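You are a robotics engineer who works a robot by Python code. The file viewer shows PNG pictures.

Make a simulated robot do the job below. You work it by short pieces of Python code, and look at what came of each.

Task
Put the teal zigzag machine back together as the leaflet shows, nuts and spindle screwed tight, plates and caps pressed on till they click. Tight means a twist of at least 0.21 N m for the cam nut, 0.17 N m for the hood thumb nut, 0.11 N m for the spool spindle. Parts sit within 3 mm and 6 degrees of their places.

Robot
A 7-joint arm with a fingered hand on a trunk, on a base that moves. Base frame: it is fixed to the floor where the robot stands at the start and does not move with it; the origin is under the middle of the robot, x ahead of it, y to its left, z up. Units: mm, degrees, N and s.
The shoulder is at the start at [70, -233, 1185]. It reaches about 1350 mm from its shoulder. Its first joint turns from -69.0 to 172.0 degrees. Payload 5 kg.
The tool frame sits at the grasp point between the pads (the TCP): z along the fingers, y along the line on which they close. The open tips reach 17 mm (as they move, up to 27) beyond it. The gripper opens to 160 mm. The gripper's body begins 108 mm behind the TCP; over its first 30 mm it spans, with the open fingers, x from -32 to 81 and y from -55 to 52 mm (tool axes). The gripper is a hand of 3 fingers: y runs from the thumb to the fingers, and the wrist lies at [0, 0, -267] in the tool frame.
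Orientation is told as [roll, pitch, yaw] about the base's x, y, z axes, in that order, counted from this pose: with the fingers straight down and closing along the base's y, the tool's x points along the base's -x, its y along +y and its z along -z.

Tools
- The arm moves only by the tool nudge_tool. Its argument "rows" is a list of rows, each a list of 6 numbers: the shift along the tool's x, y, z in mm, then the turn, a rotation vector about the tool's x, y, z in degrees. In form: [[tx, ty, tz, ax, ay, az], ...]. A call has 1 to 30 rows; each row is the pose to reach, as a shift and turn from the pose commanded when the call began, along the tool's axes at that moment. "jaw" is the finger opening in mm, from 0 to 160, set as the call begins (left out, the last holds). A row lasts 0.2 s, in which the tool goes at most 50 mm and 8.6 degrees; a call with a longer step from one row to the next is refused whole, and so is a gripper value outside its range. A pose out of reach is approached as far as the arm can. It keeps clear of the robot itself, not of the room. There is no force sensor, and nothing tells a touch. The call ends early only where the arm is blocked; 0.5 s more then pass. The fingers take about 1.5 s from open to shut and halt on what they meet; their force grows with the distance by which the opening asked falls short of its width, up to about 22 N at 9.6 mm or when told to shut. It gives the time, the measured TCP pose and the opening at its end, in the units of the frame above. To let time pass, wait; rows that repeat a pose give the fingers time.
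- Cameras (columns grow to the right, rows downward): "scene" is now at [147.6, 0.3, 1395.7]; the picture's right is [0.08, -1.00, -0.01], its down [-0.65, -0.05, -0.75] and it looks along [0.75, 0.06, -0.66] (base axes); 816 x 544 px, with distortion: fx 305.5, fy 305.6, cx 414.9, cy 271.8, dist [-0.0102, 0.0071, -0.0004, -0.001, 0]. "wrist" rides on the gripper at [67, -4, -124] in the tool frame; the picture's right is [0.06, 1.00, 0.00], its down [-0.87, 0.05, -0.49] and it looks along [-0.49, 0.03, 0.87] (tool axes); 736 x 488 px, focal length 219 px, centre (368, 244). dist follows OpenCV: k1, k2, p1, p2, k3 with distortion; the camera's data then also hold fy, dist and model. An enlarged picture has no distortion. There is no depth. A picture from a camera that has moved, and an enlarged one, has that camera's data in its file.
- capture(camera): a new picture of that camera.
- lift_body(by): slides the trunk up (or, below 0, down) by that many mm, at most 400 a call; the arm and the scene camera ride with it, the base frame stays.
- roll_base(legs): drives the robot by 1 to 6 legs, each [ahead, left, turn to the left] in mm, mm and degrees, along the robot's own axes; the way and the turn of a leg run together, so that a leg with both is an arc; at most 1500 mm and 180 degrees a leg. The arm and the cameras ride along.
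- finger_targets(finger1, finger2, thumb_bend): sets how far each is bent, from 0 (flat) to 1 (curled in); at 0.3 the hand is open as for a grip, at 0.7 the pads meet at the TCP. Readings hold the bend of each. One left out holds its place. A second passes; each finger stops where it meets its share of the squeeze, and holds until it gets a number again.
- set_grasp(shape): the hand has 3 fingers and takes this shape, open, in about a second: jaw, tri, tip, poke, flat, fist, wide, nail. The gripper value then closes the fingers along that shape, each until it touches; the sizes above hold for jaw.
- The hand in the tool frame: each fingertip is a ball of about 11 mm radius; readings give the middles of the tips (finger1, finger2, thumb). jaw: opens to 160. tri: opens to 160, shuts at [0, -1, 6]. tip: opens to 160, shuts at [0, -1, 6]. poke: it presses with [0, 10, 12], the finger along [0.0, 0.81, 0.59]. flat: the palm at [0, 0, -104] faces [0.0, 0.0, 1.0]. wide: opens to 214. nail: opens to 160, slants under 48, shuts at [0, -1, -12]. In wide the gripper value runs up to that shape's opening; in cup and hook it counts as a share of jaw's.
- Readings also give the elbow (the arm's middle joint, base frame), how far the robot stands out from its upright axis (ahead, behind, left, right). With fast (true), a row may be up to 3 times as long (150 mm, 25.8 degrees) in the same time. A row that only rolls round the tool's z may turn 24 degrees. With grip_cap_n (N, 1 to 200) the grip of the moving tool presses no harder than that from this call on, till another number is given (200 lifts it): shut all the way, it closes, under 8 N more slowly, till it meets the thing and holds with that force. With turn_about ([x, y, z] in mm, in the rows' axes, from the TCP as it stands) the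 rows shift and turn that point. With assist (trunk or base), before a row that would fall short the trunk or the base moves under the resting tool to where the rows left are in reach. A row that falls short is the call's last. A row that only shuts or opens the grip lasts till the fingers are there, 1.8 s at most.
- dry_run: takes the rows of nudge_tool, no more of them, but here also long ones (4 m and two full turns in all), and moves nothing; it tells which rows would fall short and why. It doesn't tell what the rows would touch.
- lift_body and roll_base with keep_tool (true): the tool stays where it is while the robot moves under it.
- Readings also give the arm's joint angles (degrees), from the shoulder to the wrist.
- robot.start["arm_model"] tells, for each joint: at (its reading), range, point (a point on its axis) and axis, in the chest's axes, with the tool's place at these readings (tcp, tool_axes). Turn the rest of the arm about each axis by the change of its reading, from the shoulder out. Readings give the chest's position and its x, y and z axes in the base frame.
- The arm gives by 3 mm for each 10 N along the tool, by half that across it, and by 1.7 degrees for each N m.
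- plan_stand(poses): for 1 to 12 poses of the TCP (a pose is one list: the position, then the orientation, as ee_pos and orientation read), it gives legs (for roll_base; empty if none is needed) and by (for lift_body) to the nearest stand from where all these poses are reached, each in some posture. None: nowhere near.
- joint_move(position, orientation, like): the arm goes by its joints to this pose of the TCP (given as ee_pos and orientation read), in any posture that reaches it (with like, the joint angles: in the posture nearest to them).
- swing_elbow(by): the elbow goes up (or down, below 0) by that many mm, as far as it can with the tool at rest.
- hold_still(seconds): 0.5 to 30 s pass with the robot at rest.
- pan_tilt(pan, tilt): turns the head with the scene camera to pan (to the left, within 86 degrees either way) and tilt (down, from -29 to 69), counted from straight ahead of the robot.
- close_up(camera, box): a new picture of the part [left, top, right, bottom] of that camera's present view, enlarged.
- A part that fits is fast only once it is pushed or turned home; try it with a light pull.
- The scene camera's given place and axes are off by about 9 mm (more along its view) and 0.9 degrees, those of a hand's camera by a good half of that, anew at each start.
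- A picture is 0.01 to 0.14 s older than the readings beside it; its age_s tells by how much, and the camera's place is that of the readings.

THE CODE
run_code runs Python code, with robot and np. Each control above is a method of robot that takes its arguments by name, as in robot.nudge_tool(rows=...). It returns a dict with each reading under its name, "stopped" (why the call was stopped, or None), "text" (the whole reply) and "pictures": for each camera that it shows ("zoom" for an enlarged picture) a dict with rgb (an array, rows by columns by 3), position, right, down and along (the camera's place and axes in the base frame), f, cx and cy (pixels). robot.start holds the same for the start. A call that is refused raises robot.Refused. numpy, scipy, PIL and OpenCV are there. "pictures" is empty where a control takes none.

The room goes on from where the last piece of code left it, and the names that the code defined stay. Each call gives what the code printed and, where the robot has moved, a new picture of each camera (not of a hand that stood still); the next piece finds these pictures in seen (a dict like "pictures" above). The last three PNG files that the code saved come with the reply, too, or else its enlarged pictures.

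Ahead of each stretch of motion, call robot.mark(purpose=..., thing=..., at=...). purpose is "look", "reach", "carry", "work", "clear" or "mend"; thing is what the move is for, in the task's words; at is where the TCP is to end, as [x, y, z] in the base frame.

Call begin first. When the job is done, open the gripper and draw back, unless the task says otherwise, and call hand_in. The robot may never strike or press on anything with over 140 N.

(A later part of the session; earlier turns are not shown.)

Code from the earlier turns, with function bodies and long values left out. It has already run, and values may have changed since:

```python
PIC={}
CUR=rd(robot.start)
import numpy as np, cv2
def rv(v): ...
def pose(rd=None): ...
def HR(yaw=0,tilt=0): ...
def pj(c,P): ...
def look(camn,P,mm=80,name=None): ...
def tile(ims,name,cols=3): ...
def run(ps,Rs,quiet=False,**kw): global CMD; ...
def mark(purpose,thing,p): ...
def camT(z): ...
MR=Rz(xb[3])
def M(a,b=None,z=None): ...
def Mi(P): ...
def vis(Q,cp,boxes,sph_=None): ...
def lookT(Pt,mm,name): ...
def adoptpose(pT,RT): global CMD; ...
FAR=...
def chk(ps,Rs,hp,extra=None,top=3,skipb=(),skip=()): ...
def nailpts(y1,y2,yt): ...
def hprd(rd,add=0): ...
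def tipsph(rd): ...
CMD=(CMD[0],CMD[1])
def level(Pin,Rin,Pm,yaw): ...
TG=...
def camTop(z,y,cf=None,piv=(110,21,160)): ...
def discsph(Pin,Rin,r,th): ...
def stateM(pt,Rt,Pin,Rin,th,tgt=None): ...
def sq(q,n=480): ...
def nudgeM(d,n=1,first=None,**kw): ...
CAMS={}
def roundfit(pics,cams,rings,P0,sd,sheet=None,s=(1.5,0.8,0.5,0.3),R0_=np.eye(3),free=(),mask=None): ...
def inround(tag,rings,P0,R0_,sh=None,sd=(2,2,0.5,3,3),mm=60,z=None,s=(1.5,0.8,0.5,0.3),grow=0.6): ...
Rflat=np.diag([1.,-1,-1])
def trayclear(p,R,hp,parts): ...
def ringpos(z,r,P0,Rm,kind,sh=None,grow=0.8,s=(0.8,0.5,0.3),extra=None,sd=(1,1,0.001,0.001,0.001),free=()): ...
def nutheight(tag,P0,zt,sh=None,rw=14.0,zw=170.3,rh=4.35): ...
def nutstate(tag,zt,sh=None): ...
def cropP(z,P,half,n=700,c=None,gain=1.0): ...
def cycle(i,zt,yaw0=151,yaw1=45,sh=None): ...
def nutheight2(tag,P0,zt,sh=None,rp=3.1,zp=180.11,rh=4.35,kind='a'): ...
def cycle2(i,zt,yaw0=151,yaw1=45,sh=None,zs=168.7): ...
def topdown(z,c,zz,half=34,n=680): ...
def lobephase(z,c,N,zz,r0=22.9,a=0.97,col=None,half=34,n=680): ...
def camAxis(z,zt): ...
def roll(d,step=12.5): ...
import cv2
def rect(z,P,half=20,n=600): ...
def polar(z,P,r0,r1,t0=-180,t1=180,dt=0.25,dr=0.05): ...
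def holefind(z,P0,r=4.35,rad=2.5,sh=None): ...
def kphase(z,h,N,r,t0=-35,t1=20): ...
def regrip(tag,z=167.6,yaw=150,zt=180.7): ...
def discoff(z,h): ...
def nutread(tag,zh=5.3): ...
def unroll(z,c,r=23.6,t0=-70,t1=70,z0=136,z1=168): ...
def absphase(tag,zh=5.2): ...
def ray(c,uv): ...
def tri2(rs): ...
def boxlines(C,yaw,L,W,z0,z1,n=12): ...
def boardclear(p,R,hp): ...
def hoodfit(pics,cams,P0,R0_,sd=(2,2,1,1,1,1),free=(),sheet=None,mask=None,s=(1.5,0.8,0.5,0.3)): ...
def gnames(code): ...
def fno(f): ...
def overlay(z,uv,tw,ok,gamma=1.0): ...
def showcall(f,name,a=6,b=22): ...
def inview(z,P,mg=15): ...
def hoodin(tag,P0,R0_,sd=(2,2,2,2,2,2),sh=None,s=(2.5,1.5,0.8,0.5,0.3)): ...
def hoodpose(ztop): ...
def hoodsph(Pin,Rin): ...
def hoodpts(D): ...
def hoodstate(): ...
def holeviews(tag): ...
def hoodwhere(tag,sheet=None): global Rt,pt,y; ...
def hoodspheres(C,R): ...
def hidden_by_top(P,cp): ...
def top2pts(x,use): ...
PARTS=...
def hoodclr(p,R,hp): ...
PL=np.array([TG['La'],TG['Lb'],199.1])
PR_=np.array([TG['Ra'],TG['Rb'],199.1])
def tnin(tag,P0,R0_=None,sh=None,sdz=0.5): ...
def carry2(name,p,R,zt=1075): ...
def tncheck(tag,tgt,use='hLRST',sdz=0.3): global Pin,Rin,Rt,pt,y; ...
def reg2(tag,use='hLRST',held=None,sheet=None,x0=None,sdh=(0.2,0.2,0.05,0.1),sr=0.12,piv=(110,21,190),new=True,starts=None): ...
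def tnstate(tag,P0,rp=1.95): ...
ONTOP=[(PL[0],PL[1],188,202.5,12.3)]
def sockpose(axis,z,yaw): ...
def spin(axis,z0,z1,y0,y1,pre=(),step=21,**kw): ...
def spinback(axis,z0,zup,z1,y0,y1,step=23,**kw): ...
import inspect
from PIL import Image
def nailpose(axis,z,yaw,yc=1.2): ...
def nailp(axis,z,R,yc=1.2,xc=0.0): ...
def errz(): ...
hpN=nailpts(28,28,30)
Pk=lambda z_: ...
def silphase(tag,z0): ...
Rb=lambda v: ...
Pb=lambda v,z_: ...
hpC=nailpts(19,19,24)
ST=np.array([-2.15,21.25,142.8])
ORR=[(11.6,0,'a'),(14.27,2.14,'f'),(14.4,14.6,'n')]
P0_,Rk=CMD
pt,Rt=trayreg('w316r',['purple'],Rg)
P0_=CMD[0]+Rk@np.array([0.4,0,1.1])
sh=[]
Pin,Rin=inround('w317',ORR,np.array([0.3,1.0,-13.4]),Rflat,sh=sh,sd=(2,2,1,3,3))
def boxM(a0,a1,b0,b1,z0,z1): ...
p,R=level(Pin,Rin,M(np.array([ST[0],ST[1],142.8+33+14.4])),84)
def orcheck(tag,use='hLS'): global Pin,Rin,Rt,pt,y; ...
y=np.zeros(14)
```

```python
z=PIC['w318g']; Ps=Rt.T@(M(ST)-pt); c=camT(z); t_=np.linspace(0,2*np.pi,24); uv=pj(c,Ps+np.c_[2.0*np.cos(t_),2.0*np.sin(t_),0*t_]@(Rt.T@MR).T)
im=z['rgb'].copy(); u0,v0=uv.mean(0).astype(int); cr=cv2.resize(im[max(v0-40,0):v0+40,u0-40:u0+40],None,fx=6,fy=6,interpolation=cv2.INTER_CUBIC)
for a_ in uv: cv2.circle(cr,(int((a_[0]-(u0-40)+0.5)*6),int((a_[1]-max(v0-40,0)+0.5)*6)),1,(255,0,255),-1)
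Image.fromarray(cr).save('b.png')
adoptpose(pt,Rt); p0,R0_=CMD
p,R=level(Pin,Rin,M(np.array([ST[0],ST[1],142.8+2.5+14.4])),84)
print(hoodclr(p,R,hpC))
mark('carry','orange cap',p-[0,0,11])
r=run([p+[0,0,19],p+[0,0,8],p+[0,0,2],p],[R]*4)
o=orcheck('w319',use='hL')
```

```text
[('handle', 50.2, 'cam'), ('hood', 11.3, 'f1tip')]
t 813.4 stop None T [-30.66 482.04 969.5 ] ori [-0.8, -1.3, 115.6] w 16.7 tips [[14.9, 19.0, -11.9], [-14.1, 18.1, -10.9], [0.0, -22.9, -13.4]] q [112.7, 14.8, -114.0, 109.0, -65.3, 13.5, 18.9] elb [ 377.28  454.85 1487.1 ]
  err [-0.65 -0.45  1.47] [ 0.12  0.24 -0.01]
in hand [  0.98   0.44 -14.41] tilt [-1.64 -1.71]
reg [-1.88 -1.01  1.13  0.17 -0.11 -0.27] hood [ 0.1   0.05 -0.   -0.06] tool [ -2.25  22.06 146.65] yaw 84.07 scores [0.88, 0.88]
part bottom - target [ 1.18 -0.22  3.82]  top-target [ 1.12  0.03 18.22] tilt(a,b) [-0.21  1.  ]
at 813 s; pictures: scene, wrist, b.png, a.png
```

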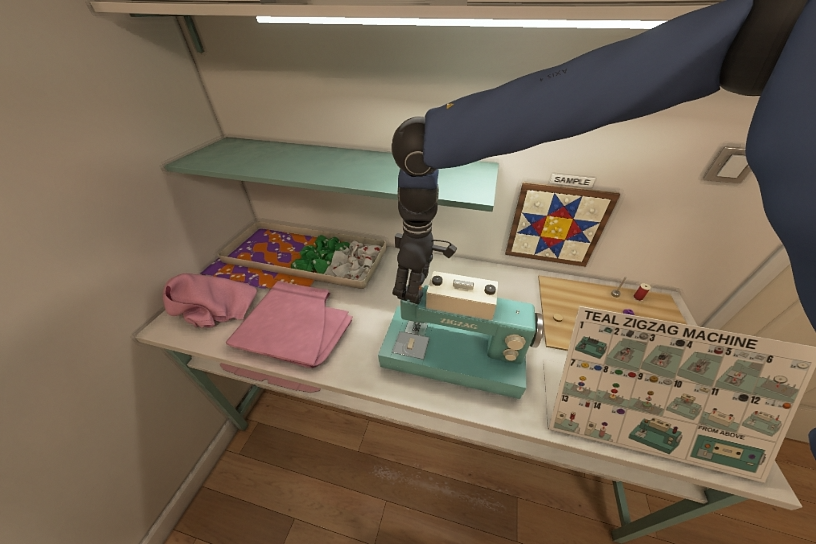

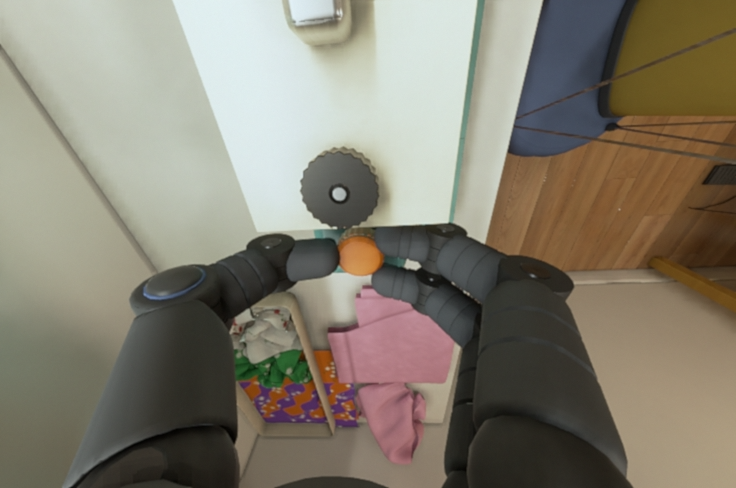

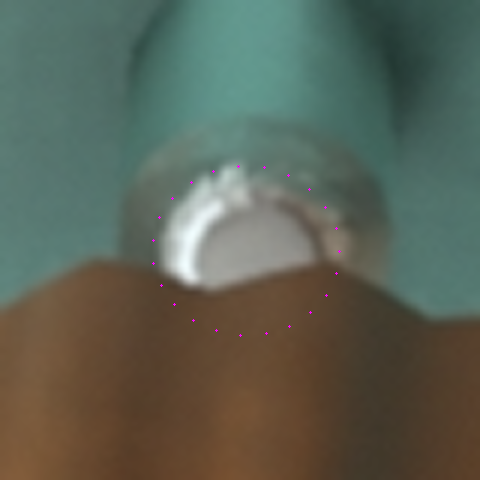

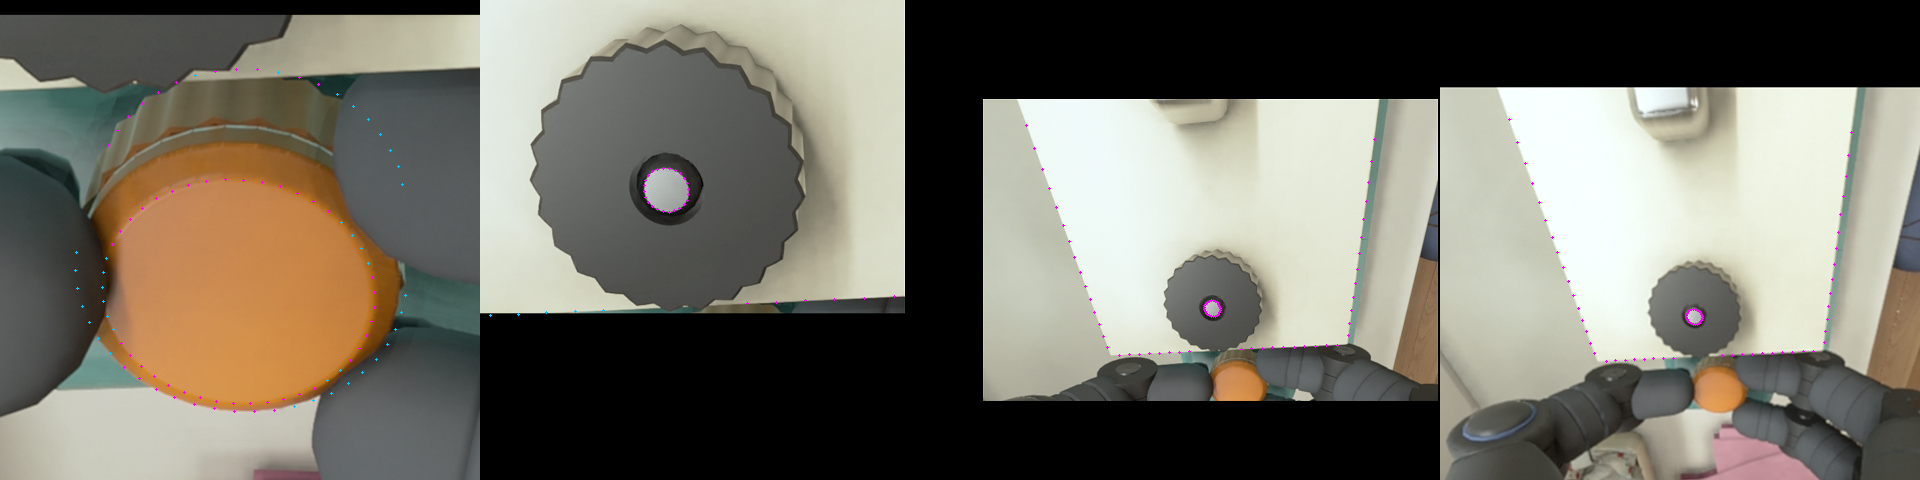

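```python
def orin(z,P0,R0_,sh=None,sd=(1,1,0.25,1,1),hid=None):
    c=camT(z); S=tipsph(z['rd']).copy(); S[:,3]+=0.6
    def mk(P,c_):
        ok=vis(P,c_['position'],{},S)
        if hid is not None:
            pt_,Rt_=hid; C=Mi(pt_+Rt_@np.array(c_['position'])); Q=Mi(pt_+P@Rt_.T)
            q=Q+(C-Q)*((187.9-Q[:,2])/(C[2]-Q[:,2]))[:,None]; ok&=q[:,0]<32.0
            q=Q+(C-Q)*((198.7-Q[:,2])/(C[2]-Q[:,2]))[:,None]; ok&=np.hypot(q[:,0]-PL[0],q[:,1]-PL[1])>13
        return ok
    P,R,_=roundfit([z],[c],ORR,P0,sd,sh,(0.8,0.5,0.3),R0_,mask=mk)
    print('in hand',P,'tilt',np.degrees(np.arcsin(R[:2,2]))); return P,R
sh=[]; P0o=np.array([0.2,0.4,-13.2]); R0o=rv(np.array([-0.7,1.0,0]))@Rflat
print(np.degrees(np.arcsin(R0o[:2,2])))
for t_ in ('w317','w318g'): orin(PIC[t_],P0o,R0o,sh)
Pin,Rin=orin(PIC['w319g'],P0o,R0o,sh,hid=(pt,Rt)); o=stateM(pt,Rt,Pin,Rin,14.4,ST)
tile([sq(s_) for s_ in sh],'a.png',cols=3)
```

```text
[-1.  -0.7]
in hand [  0.05   1.25 -13.34] tilt [-0.88  1.69]
in hand [ -0.06   0.16 -12.81] tilt [-1.32 -1.25]
in hand [  0.68   0.42 -13.85] tilt [-1.38 -0.95]
part bottom - target [0.83 0.04 3.27]  top-target [ 0.82  0.1  17.66] tilt(a,b) [-0.05  0.22]
at 813 s; pictures: a.png
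```

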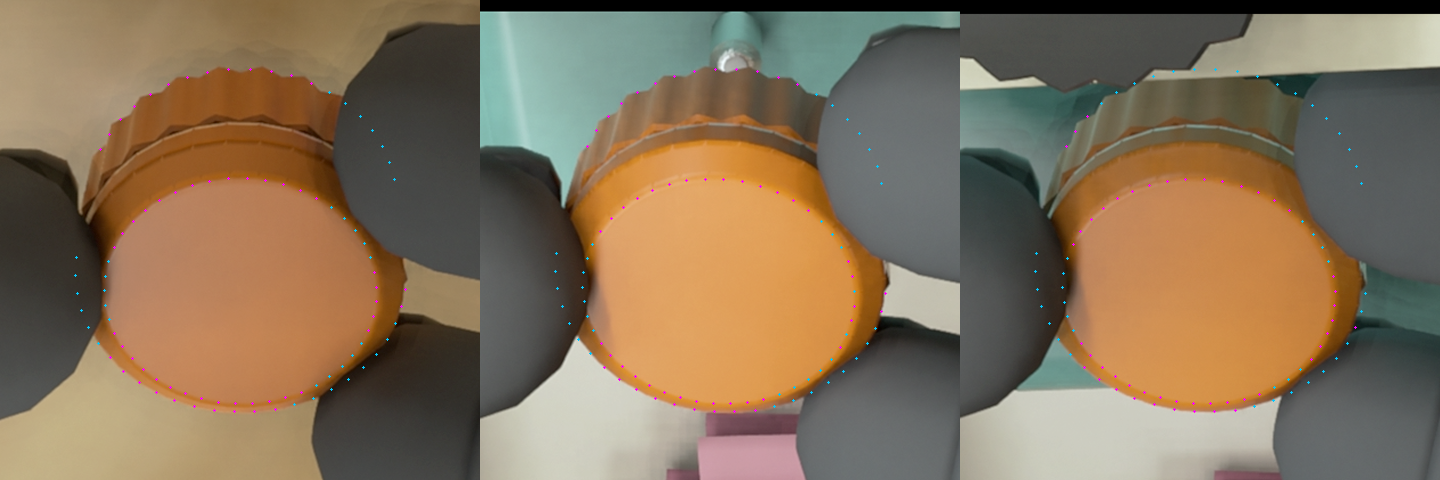

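```python
adoptpose(pt,Rt)
r=nudgeM([0,0,-7.5],n=3,first=[-0.45,0,-1.0])
def orchk2(tag):
    global Pin,Rin,pt,Rt,y
    sh=[]; pt,Rt,y=reg2(tag,use='hL',held=discsph(Pin,Rin,14.4,14.4),sheet=sh,x0=y[:6])
    z=lookT(list(Pin),60,tag+'g'); Pin,Rin=orin(z,Pin,Rin,sh,sd=(1,1,0.4,1.5,1.5),hid=(pt,Rt)); o=stateM(pt,Rt,Pin,Rin,14.4,ST)
    # height of the top if the cap's axis is on the stud
    C=Mi(pt+Rt@np.array(camT(z)['position'])); top=o[0]; k=(ST[0]-C[0])/(top[0]-C[0]); print('top z if on the axis',round(C[2]+k*(top[2]-C[2]),2),'cmd z',round(Mi(CMD[0])[2],2))
    tile([sq(q) for q in sh[-2:]]+[PIC[tag+'g']['rgb']],'a.png',cols=3); return o
Pin=np.array([0.25,0.4,-13.2]); o=orchk2('w320')
```

```text
t 814.5 stop None T [-30.79 482.59 961.9 ] ori [-0.8, -1.3, 115.6] w 16.4 tips [[14.9, 19.0, -11.9], [-15.1, 18.1, -12.4], [-0.3, -21.6, -13.1]] q [112.1, 14.6, -114.2, 108.9, -65.2, 12.9, 18.9] elb [ 373.23  456.29 1483.1 ]
  err [-0.54 -0.2   2.4 ] [ 0.06 -0.01 -0.07]
reg [-1.58  0.    0.6   0.21 -0.07 -0.17] hood [ 0.08  0.   -0.01  0.01] tool [ -2.45  21.37 138.84] yaw 84.11 scores [0.91, 0.91]
in hand [  0.92   0.78 -14.3 ] tilt [-2.99 -0.19]
part bottom - target [ 1.26 -0.9  -4.08]  top-target [ 0.81 -0.93 10.31] tilt(a,b) [-1.8  -0.11]
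top z if on the axis 151.94 cmd z 138.15
at 814 s; pictures: scene, wrist
```

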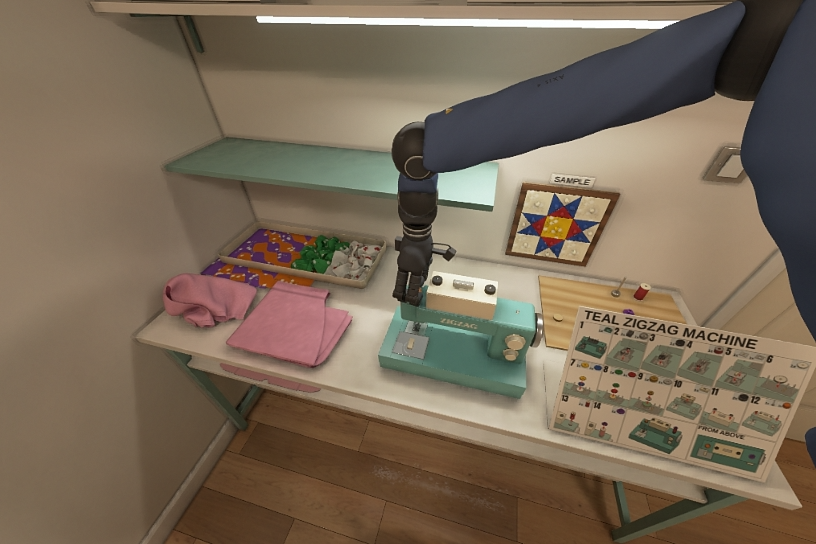

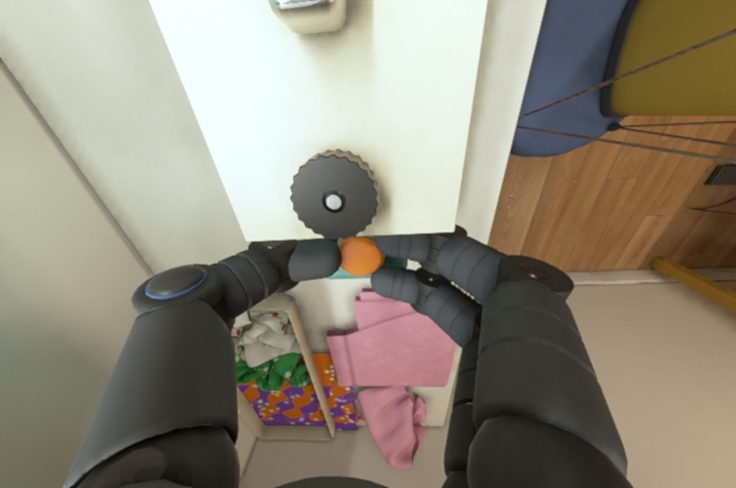

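```python
sh=[]; orin(PIC['w320g'],Pin,Rin,sh,sd=(1,1,0.4,1.5,1.5),hid=(pt,Rt))
zs=look('scene',M(np.array([ST[0],ST[1],142])),90,'s320')
tile([sq(sh[-1]),sq(PIC['w320g']['rgb'])],'a.png',cols=2); Image.fromarray(zs['rgb']).save('b.png')
```

```text
in hand [  1.11   0.78 -14.59] tilt [-3.32  0.03]
at 814 s; pictures: a.png, b.png
```

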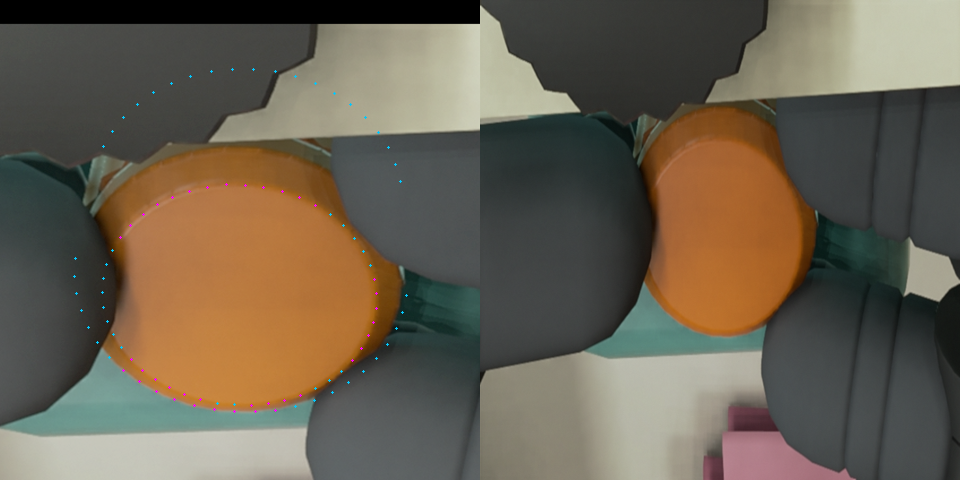

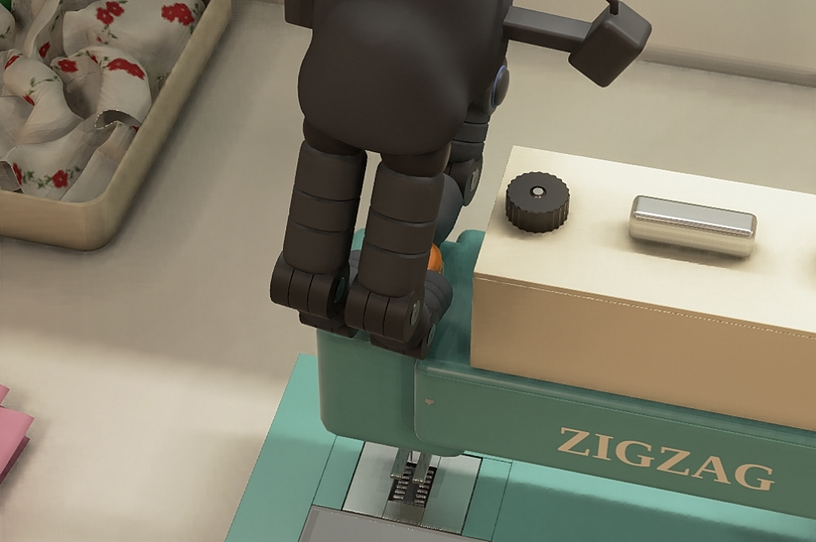

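```python
Zc0=Mi(CMD[0])[2]; rz0=Mi(pose()[0])[2]
mark('work','orange cap',CMD[0]-[0,0,4])
r=nudgeM([0,0,-9.0],n=4,first=[0,0,-1.0],jaw=0,grip_cap_n=200)
print('reading dz',Mi(pose()[0])[2]-rz0)
Pin=np.array([0.4,0.5,-13.5]); o=orchk2('w321')
zs=look('scene',M(np.array([ST[0],ST[1],142])),90,'s321')
Image.fromarray(PIC['w321g']['rgb']).save('a.png'); Image.fromarray(zs['rgb']).save('b.png')
```

```text
t 815.6 stop None T [-30.05 481.9  958.6 ] ori [-1.0, -1.4, 115.5] w 16.3 tips [[14.9, 19.0, -11.9], [-15.1, 18.1, -12.4], [-0.3, -21.6, -13.1]] q [111.7, 14.7, -114.3, 108.7, -65.0, 12.6, 18.8] elb [ 377.81  456.87 1476.1 ]
  err [ 0.21 -0.89  9.1 ] [ 0.27  0.07 -0.18]
reading dz -3.2999999999999545
reg [-1.74 -0.22 -0.63  0.32 -0.11 -0.22] hood [ 0.1  -0.02 -0.01 -0.01] tool [ -2.25  21.13 136.87] yaw 83.99 scores [0.91, 0.91]
in hand [  1.16   0.46 -14.85] tilt [-2.03 -1.39]
part bottom - target [ 1.47 -1.14 -5.52]  top-target [ 1.35 -0.94  8.88] tilt(a,b) [-0.51  0.8 ]
top z if on the axis 149.74 cmd z 128.15
at 816 s; pictures: scene, wrist, a.png, b.png
```

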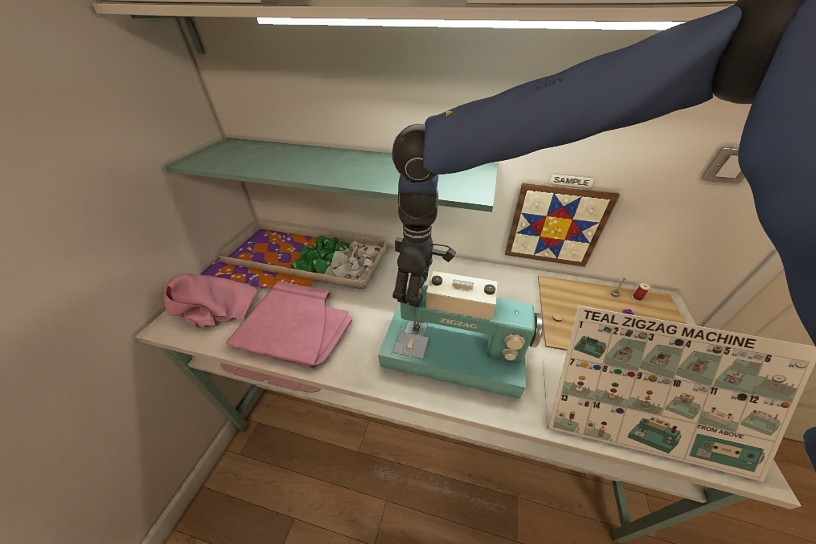

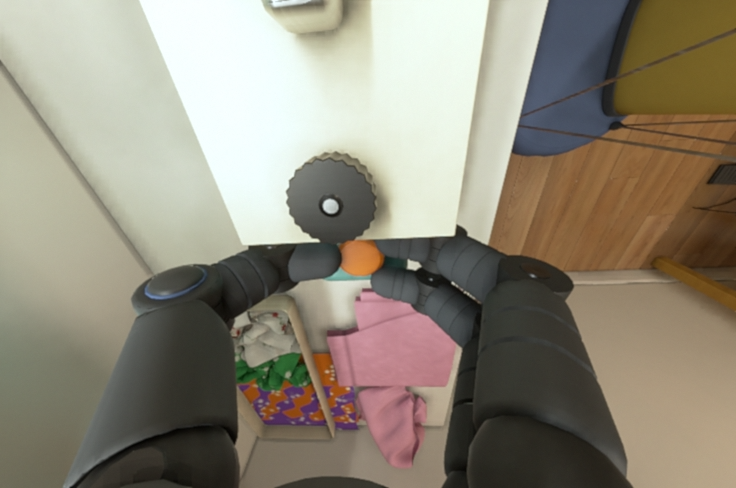

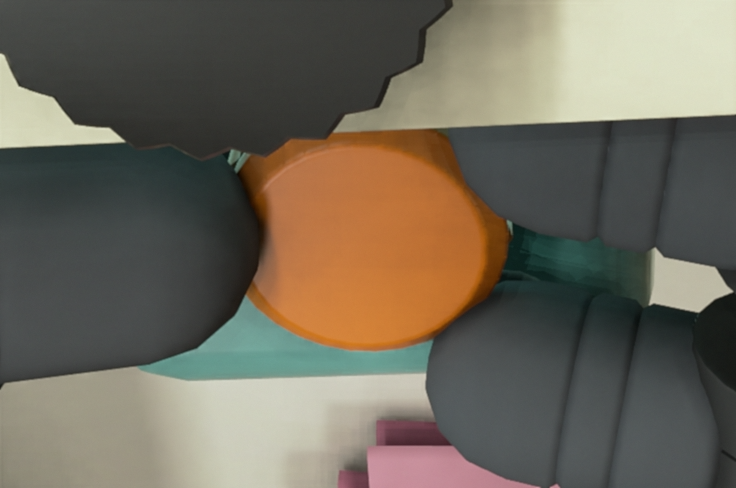

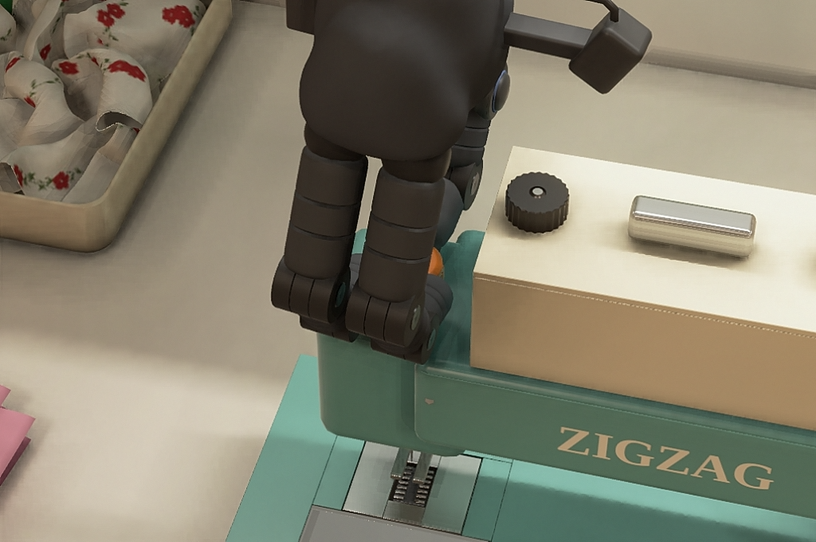

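```python
r=nudgeM([0,0,-4.0],n=2)
print('reading dz',Mi(pose()[0])[2]-rz0)
Pin=np.array([0.4,0.5,-13.5]); o=orchk2('w322')
def capS(tag):
    z=look('scene',M(np.array([ST[0]+8,ST[1],146])),25,tag); a=z['rgb'].astype(float); m=(a[...,0]>1.5*a[...,1])&(a[...,0]>110)&(a[...,2]<0.45*a[...,0])
    ys,xs=np.nonzero(m); top=ys[xs<np.percentile(xs,45)]; print(tag,'orange px',m.sum(),'top',np.percentile(ys,0.5),'right',np.percentile(xs,99.5),'f',z['f']); return z
zs=capS('s322')
Image.fromarray(PIC['w322g']['rgb']).save('a.png'); Image.fromarray(zs['rgb']).save('b.png')
z=PIC['w318g']; print(z['rgb'].shape)
```

```text
t 816.3 stop None T [-30.19 481.28 957.6 ] ori [-1.1, -1.5, 115.4] w 17.5 tips [[15.0, 18.0, -13.1], [-15.5, 17.1, -12.7], [0.8, -22.0, -13.3]] q [111.6, 14.6, -114.2, 108.7, -65.0, 12.3, 18.9] elb [ 373.75  457.14 1475.9 ]
ERR [ 0.07 -1.51 12.1 ] [ 0.38  0.15 -0.28]
reading dz -4.2999999999999545
reg [-1.82  0.19  0.38  0.34 -0.07 -0.28] hood [ 0.1  -0.01 -0.01 -0.01] tool [ -2.32  20.75 135.88] yaw 83.94 scores [0.91, 0.91]
in hand [ -0.03   0.19 -13.59] tilt [-1.55 -6.37]
part bottom - target [-0.05 -2.3  -7.67]  top-target [ 0.1  -0.91  6.66] tilt(a,b) [0.59 5.54]
top z if on the axis 149.32 cmd z 124.15
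s322 orange px 312 top 13.11 right 422.0 f 1824.1
(488, 736, 3)
at 816 s; pictures: scene, wrist, a.png, b.png
```

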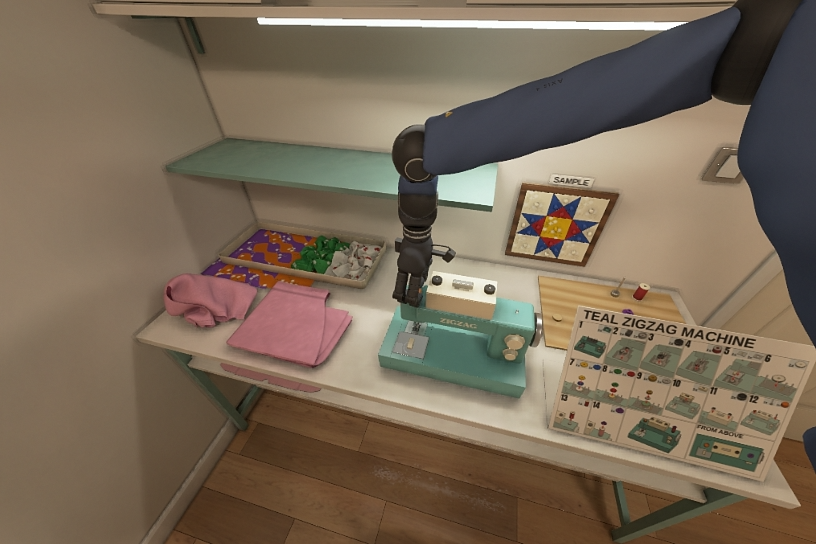

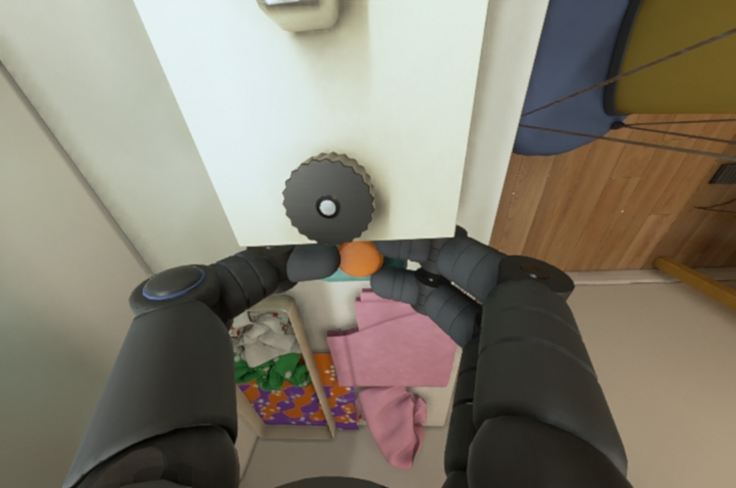

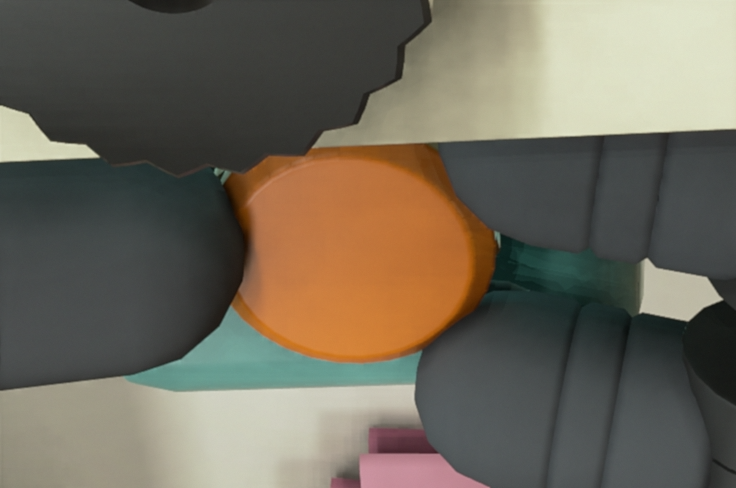

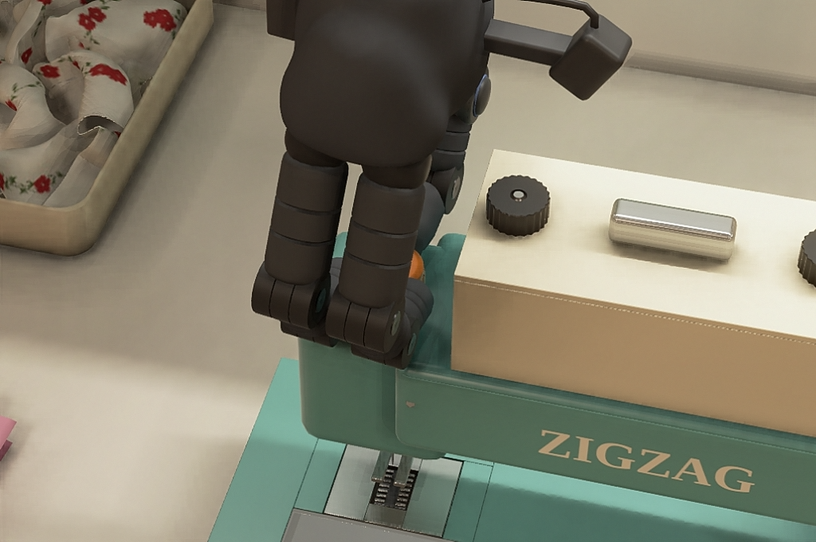

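```python
def ringov(z,c,rings,crop,scale=4):
    P=np.mean([r_[0] for r_ in rings],0); u0,v0=pj(c,np.array([P]))[0].astype(int); u0=max(u0-crop,0); v0=max(v0-crop,0)
    cr=cv2.resize(z['rgb'][v0:v0+2*crop,u0:u0+2*crop],None,fx=scale,fy=scale,interpolation=cv2.INTER_CUBIC); t_=np.linspace(0,2*np.pi,36,endpoint=False)
    for (O,rr),col in zip(rings,[(255,0,255),(255,255,0),(0,255,255),(255,0,0),(0,0,255)]*3):
        for a_ in pj(c,O+np.c_[rr*np.cos(t_),rr*np.sin(t_),0*t_]): cv2.circle(cr,(int((a_[0]-u0+0.5)*scale),int((a_[1]-v0+0.5)*scale)),1,col,-1)
    return cr
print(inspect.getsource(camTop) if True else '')
pt1,Rt1,y1_=reg2('w285',use='hRS',new=False)
c=camTop(PIC['w285S'],y1_[:6],piv=np.array([110,21,190.]))
a=ringov(PIC['w285S'],c,[(M(ST),2.0),(M(np.array([ST[0],ST[1],134.3])),2.95)],60,5)
Image.fromarray(a).save('a.png')
```

```text
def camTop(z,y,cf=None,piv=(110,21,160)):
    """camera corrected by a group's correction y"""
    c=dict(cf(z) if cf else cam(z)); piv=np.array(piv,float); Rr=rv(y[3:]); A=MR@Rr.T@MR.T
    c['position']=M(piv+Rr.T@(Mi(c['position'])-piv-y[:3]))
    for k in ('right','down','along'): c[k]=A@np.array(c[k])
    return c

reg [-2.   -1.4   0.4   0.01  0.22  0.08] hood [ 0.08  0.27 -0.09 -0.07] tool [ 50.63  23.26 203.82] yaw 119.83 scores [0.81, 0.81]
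at 816 s; pictures: a.png
```

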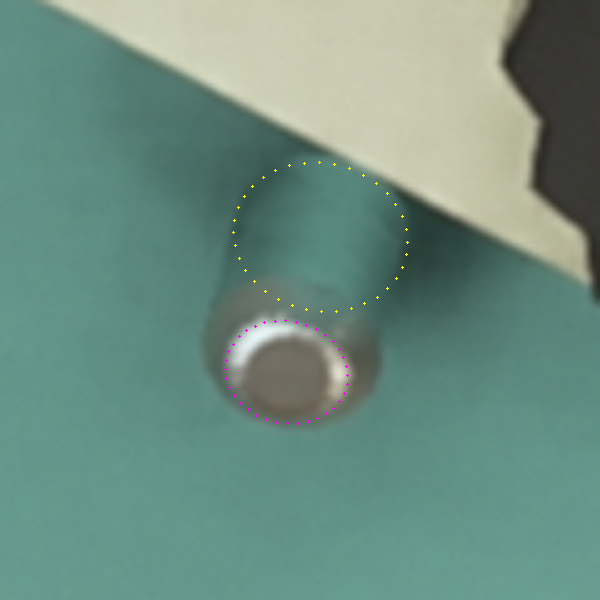

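```python
Pin0=np.array([0.13,0.31,-13.03])
pt1,Rt1,y1_=reg2('w318',use='hLS',new=False,held=discsph(Pin0,Rflat,14.4,14.4))
c=camTop(PIC['w318g'],y1_[:6],piv=np.array([110,21,190.]))
a=ringov(PIC['w318S'],camTop(PIC['w318S'],y1_[:6],piv=np.array([110,21,190.])),[(M(ST),2.0),(M(np.array([ST[0],ST[1],134.3])),2.95)],70,4)
ptx,Rtx,yx=reg2('w322',use='hL',new=False,held=discsph(Pin0,Rflat,14.4,14.4))
c=camTop(PIC['w322g'],yx[:6],piv=np.array([110,21,190.]))
b=ringov(PIC['w322g'],c,[(M(np.array([ST[0],ST[1]-0.9,148.6])),11.6),(M(np.array([ST[0],ST[1]-0.9,151.0])),11.6)],180,2)
tile([a,b],'a.png',cols=2)
```

```text
reg [-1.92 -0.6   0.19  0.18 -0.12 -0.17] hood [ 0.12  0.05 -0.01 -0.05] tool [ -1.78  21.79 176.67] yaw 83.96 scores [0.89, 0.89]
reg [-1.81  0.26  0.38  0.25 -0.04 -0.19] hood [ 0.12 -0.01 -0.01 -0.05] tool [ -2.3   20.94 135.82] yaw 83.85 scores [0.91, 0.91]
at 816 s; pictures: a.png
```

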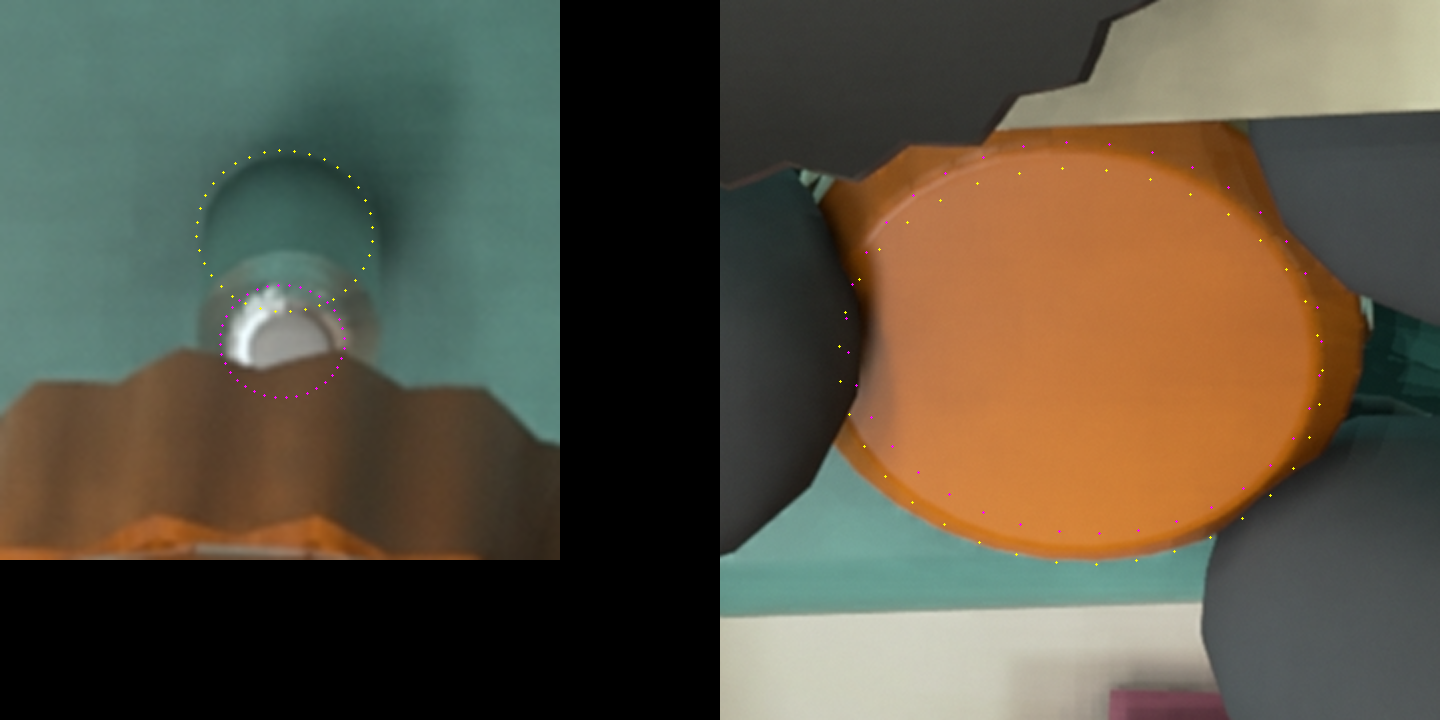

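```python
Z_=Mi(CMD[0])[2]
mark('work','orange cap',CMD[0]+[0,0,140.0-Z_])
r=nudgeM([0,0,140.0-Z_-9],n=3,first=[0,0,9])
Pin=np.array([0.0,0.3,-12.5]); Rin=R0o; o=orchk2('w323')
c=camTop(PIC['w323g'],y[:6],piv=np.array([110,21,190.]))
b=ringov(PIC['w323g'],c,[(M(np.array([ST[0],ST[1]-0.5,148.6])),11.6),(M(np.array([ST[0],ST[1]-0.5,151.0])),11.6)],180,2); Image.fromarray(b).save('a.png')
```

```text
t 817.4 stop None T [-29.89 482.15 959.5 ] ori [-0.8, -1.2, 115.5] w 13.4 tips [[14.8, 18.0, -12.0], [-14.8, 17.1, -10.7], [0.6, -21.6, -12.3]] q [111.8, 14.8, -113.9, 109.0, -65.4, 12.8, 18.9] elb [ 376.08  456.53 1475.4 ]
  err [ 0.37 -0.64 -1.86] [ 0.05 -0.11 -0.17]
reg [-1.99 -1.15  0.44  0.35 -0.11 -0.22] hood [ 0.07  0.01 -0.01  0.01] tool [ -2.22  21.03 137.83] yaw 84.05 scores [0.91, 0.91]
in hand [  1.24   0.41 -13.72] tilt [-1.69 -1.16]
part bottom - target [ 1.48 -1.11 -5.67]  top-target [ 1.38 -0.91  8.72] tilt(a,b) [-0.4   0.79]
top z if on the axis 149.49 cmd z 140.0
at 817 s; pictures: scene, wrist, a.png
```

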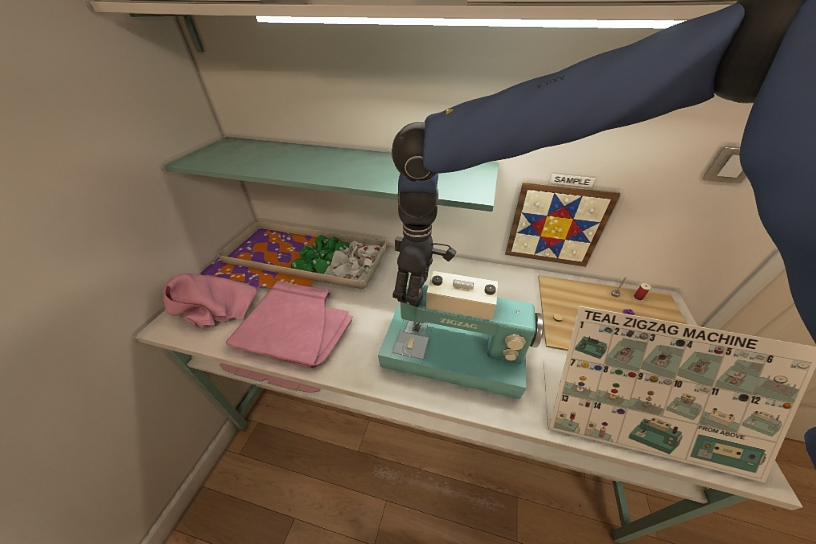

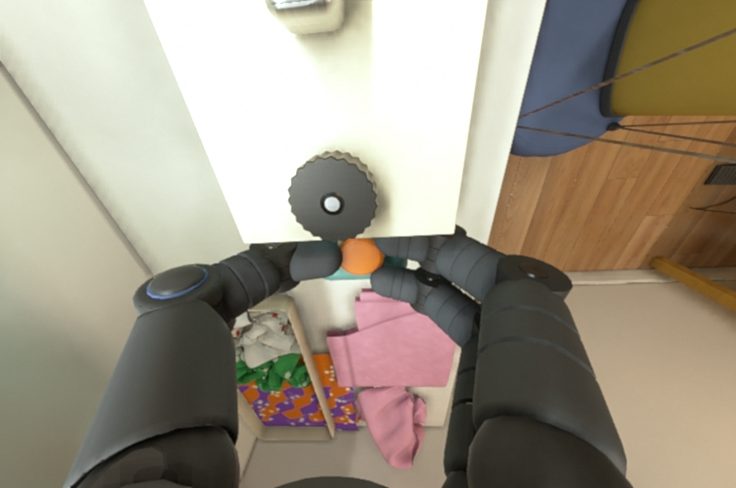

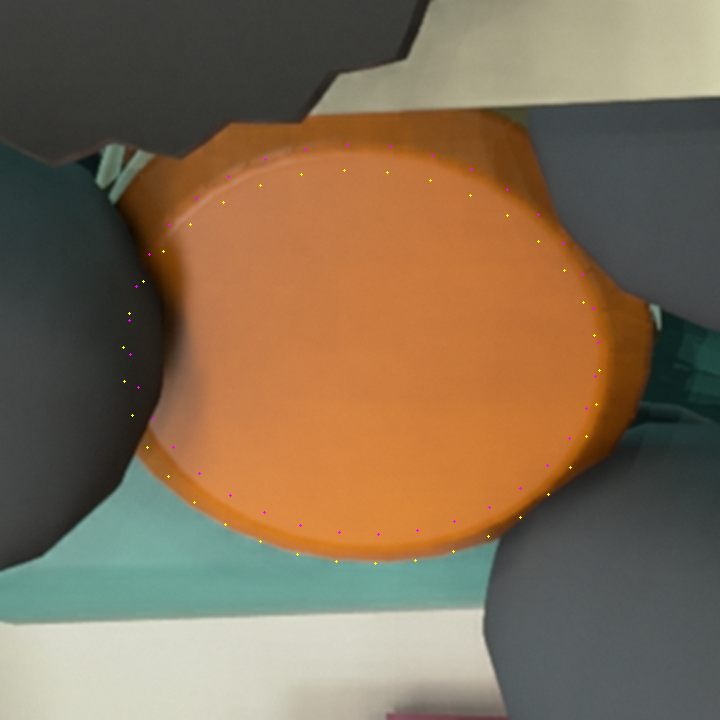

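```python
tg=['w257spb','w258spb','w315spb','w316spb']; sh=[]
P2,R2,q2=roundfit([PIC[t_] for t_ in tg],[CAMS[t_] for t_ in tg],[(12.0,0,'a'),(12.4,12.3,'n')],np.array([571.5,835.5,781.5]),(3,3,3,0.01,0.01),sh,free=[([0],0,1.5),([1],0,1.0),([1],1,2)])
print(P2,q2); ims=[sq(s_) for s_ in sh[-4:]]
TT=np.array([TG['Ta'],TG['Tb'],TG['Tz']])
hpT=hprd(PIC['w304']['rd'])
print(np.c_[np.asarray(hpT[0]).round(0),np.asarray(hpT[1])][:22:1])
def hclr(p,R,hp):
    o=hoodclr(p,R,hp); P=np.asarray(hp[0]); Q=Mi(p+P[:,:3]@R.T); d=np.c_[np.hypot(Q[:,0]-PR_[0],Q[:,1]-PR_[1])-12.4,Q[:,2]-199]
    s_=np.linalg.norm(np.maximum(d,0),axis=1)+np.minimum(d.max(1),0)-P[:,3]
    return o[1][1:],(round(float(s_.min()),1),str(np.asarray(hp[1])[s_.argmin()]))
for zz in (162,158):
    print(zz,[(yw,hclr(*sockpose(TT,zz,yw),hpT)) for yw in (0,10,20,30,40,50,60,120,130,140,150,160,170,180)])
tile(ims,'a.png',cols=4)
```

```text
[572.05 834.78 781.54] [(np.float64(12.25), 0, 'a'), (np.float64(12.4), np.float64(12.88), 'n')]
[['15.0' '15.0' '6.0' '11.0' 'f1tip']
 ['15.0' '19.0' '3.0' '11.0' 'f1d']
 ['15.0' '22.0' '-0.0' '11.0' 'f1d']
 ['15.0' '25.0' '-3.0' '12.0' 'f1d']
 ['15.0' '28.0' '-6.0' '12.0' 'f1d']
 ['15.0' '31.0' '-8.0' '12.0' 'f1d']
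 ['15.0' '34.0' '-11.0' '12.0' 'f1d']
 ['15.0' '34.0' '-11.0' '12.0' 'f1m']
 ['15.0' '38.0' '-19.0' '13.0' 'f1m']
 ['15.0' '41.0' '-26.0' '13.0' 'f1m']
 ['15.0' '45.0' '-33.0' '13.0' 'f1m']
 ['15.0' '48.0' '-41.0' '14.0' 'f1m']
 ['15.0' '52.0' '-48.0' '14.0' 'f1m']
 ['15.0' '52.0' '-48.0' '14.0' 'f1p']
 ['15.0' '50.0' '-57.0' '14.0' 'f1p']
 ['15.0' '47.0' '-66.0' '14.0' 'f1p']
 ['15.0' '45.0' '-75.0' '14.0' 'f1p']
 ['15.0' '43.0' '-83.0' '14.0' 'f1p']
 ['15.0' '41.0' '-92.0' '14.0' 'f1p']
 ['15.0' '38.0' '-101.0' '14.0' 'f1p']
 ['15.0' '36.0' '-110.0' '14.0' 'f1p']
 ['-15.0' '14.0' '6.0' '11.0' 'f2tip']]
162 [(0, ((2.6, 'f1m'), (4.9, 'f1m'))), (10, ((1.8, 'f2m'), (1.9, 'f2m'))), (20, ((1.1, 'f2m'), (0.2, 'f2m'))), (30, ((1.6, 'f2m'), (2.2, 'f2m'))), (40, ((3.2, 'f2m'), (7.3, 'f2m'))), (50, ((6.0, 'f2m'), (14.3, 'f2m'))), (60, ((10.1, 'f2m'), (21.8, 'f2m'))), (120, ((21.1, 'thm'), (36.6, 'thm'))), (130, ((14.9, 'thm'), (28.7, 'thm'))), (140, ((9.9, 'thm'), (20.7, 'thm'))), (150, ((6.0, 'thm'), (12.6, 'thm'))), (160, ((3.4, 'thm'), (5.4, 'thm'))), (170, ((1.7, 'thm'), (0.2, 'thm'))), (180, ((1.0, 'thm'), (-1.9, 'thm')))]
158 [(0, ((1.2, 'f1m'), (2.8, 'f1m'))), (10, ((0.4, 'f2m'), (-0.4, 'f2m'))), (20, ((-0.4, 'f2m'), (-1.8, 'f2m'))), (30, ((0.1, 'f2m'), (0.9, 'f2m'))), (40, ((1.9, 'f2m'), (6.8, 'f2m'))), (50, ((5.0, 'f2m'), (14.1, 'f2m'))), (60, ((9.2, 'f2m'), (21.8, 'f2m'))), (120, ((19.9, 'thm'), (36.6, 'thm'))), (130, ((13.5, 'thm'), (28.5, 'thm'))), (140, ((8.1, 'thm'), (19.8, 'thm'))), (150, ((3.8, 'thm'), (11.5, 'thm'))), (160, ((0.8, 'thm'), (3.9, 'thm'))), (170, ((-0.9, 'thm'), (-1.9, 'thm'))), (180, ((-1.6, 'thm'), (-4.3, 'thm')))]
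at 817 s; pictures: a.png
```

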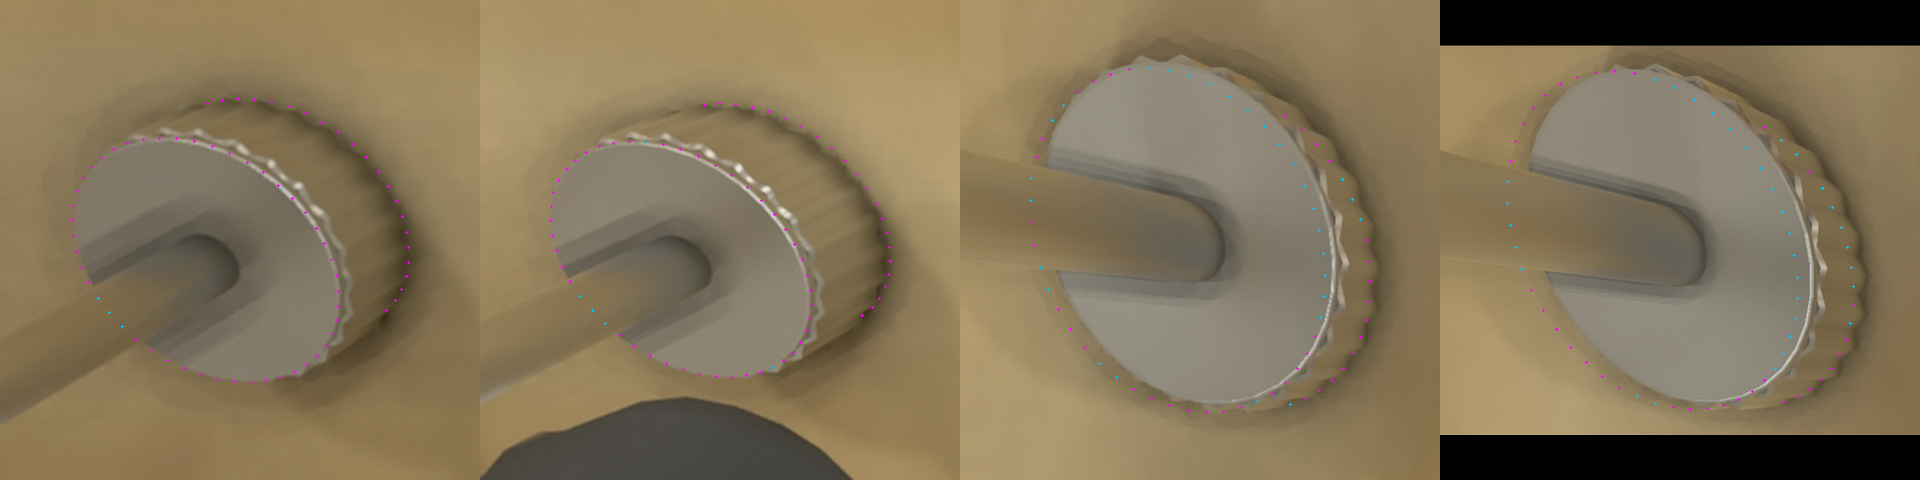

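```python
SP=np.array([572.0,834.5,781.6]); PARTS.pop('or',None); PARTS['sp']=('cyl',572,834.5,12.5,781.6); PARTS['rod']=('cyl',572,834.5,3.1,846)
for yw in (30,40,50,60,70,80,90):
    R=HR(yw,0); p=np.array([SP[0],SP[1],768.6])-R@np.array([0,1.0,0]); P_=np.asarray(hpN[0]); Q=p+P_[:,:3]@R.T
    print(yw,sorted([c for c in trayclear(p,R,hpN,PARTS) if c[0] not in('sp',)],key=lambda c:c[1])[:4],'wall',round((925-Q[:,1]-P_[:,3]).min(),1))
hpS=nailpts(15,15,22)
for yw in (135,130,125,120,110,75,70,65,60,55):
    print(yw,hclr(*nailpose(TT,137.5,yw),hpS),hclr(*nailpose(TT,137.5,yw),hpN),chk([nailpose(TT,137.5,yw)[0]],[HR(yw,0)],hpN,top=3))
Image.fromarray(seen['scene']['rgb']).save('a.png')
```

```text
30 [('so', 1.9, 'thm'), ('rod', 15.9, 'thtip'), ('pu', 39.9, 'f1tip'), ('r3', 90.2, 'f1m')] wall 39.9
40 [('so', 12.4, 'thm'), ('rod', 15.9, 'thtip'), ('pu', 34.7, 'f1d'), ('r3', 85.4, 'f1m')] wall 34.3
50 [('rod', 15.9, 'thtip'), ('so', 22.7, 'thm'), ('pu', 27.1, 'f1d'), ('r3', 82.9, 'f1m')] wall 26.8
60 [('rod', 15.9, 'thtip'), ('pu', 18.3, 'f1d'), ('so', 32.8, 'thm'), ('r4', 77.3, 'f1m')] wall 20.7
70 [('pu', 10.4, 'f1d'), ('rod', 15.9, 'thtip'), ('so', 39.3, 'thtip'), ('r4', 73.4, 'f1m')] wall 16.2
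80 [('pu', 4.5, 'f1d'), ('rod', 15.9, 'thtip'), ('so', 43.9, 'f1tip'), ('r4', 71.9, 'f1m')] wall 13.4
90 [('pu', 2.1, 'f1d'), ('rod', 15.9, 'thtip'), ('so', 38.5, 'f1tip'), ('r4', 73.0, 'f1m')] wall 12.5
135 ((1.6, 'thm'), (23.5, 'thm')) ((-0.4, 'thm'), (23.8, 'thp')) [(-27.3, 'f1tip', 'hood', 1), (4.5, 'f1tip', 'arm', 1)]
130 ((5.8, 'thm'), (28.3, 'thp')) ((4.5, 'thm'), (28.8, 'thp')) [(-27.0, 'f1tip', 'hood', 1), (4.5, 'f1tip', 'arm', 1)]
125 ((10.4, 'thm'), (32.9, 'thp')) ((9.7, 'thm'), (33.6, 'thp')) [(-26.1, 'f1tip', 'hood', 1), (4.5, 'f1tip', 'arm', 1)]
120 ((15.2, 'thm'), (37.5, 'thp')) ((14.9, 'thm'), (38.4, 'thp')) [(-25.2, 'f1tip', 'hood', 1), (4.5, 'f1tip', 'arm', 1)]
110 ((24.9, 'thm'), (42.3, 'f2tip')) ((25.3, 'thm'), (44.9, 'thtip')) [(-23.6, 'f1tip', 'hood', 1), (4.5, 'f1tip', 'arm', 1)]
75 ((15.0, 'f2m'), (31.4, 'f2d')) ((15.6, 'f2m'), (32.1, 'f2tip')) [(-25.4, 'f2tip', 'hood', 1), (4.5, 'f1tip', 'arm', 1)]
70 ((10.4, 'f2m'), (29.0, 'f2d')) ((10.4, 'f2m'), (29.7, 'f2tip')) [(-26.3, 'f2tip', 'hood', 1), (4.5, 'f1tip', 'arm', 1)]
65 ((6.2, 'f2m'), (26.0, 'f2d')) ((5.4, 'f2m'), (27.0, 'f2d')) [(-27.2, 'f2tip', 'hood', 1), (4.5, 'f1tip', 'arm', 1)]
60 ((2.5, 'f2m'), (22.5, 'f2m')) ((0.5, 'f2m'), (23.6, 'f2d')) [(-27.8, 'f2tip', 'hood', 1), (4.5, 'f1tip', 'arm', 1)]
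55 ((-0.5, 'f2m'), (18.3, 'f2p')) ((-3.7, 'f2m'), (19.4, 'f2p')) [(-27.8, 'f2tip', 'hood', 1), (4.5, 'f1tip', 'arm', 1)]
at 817 s; pictures: a.png
```

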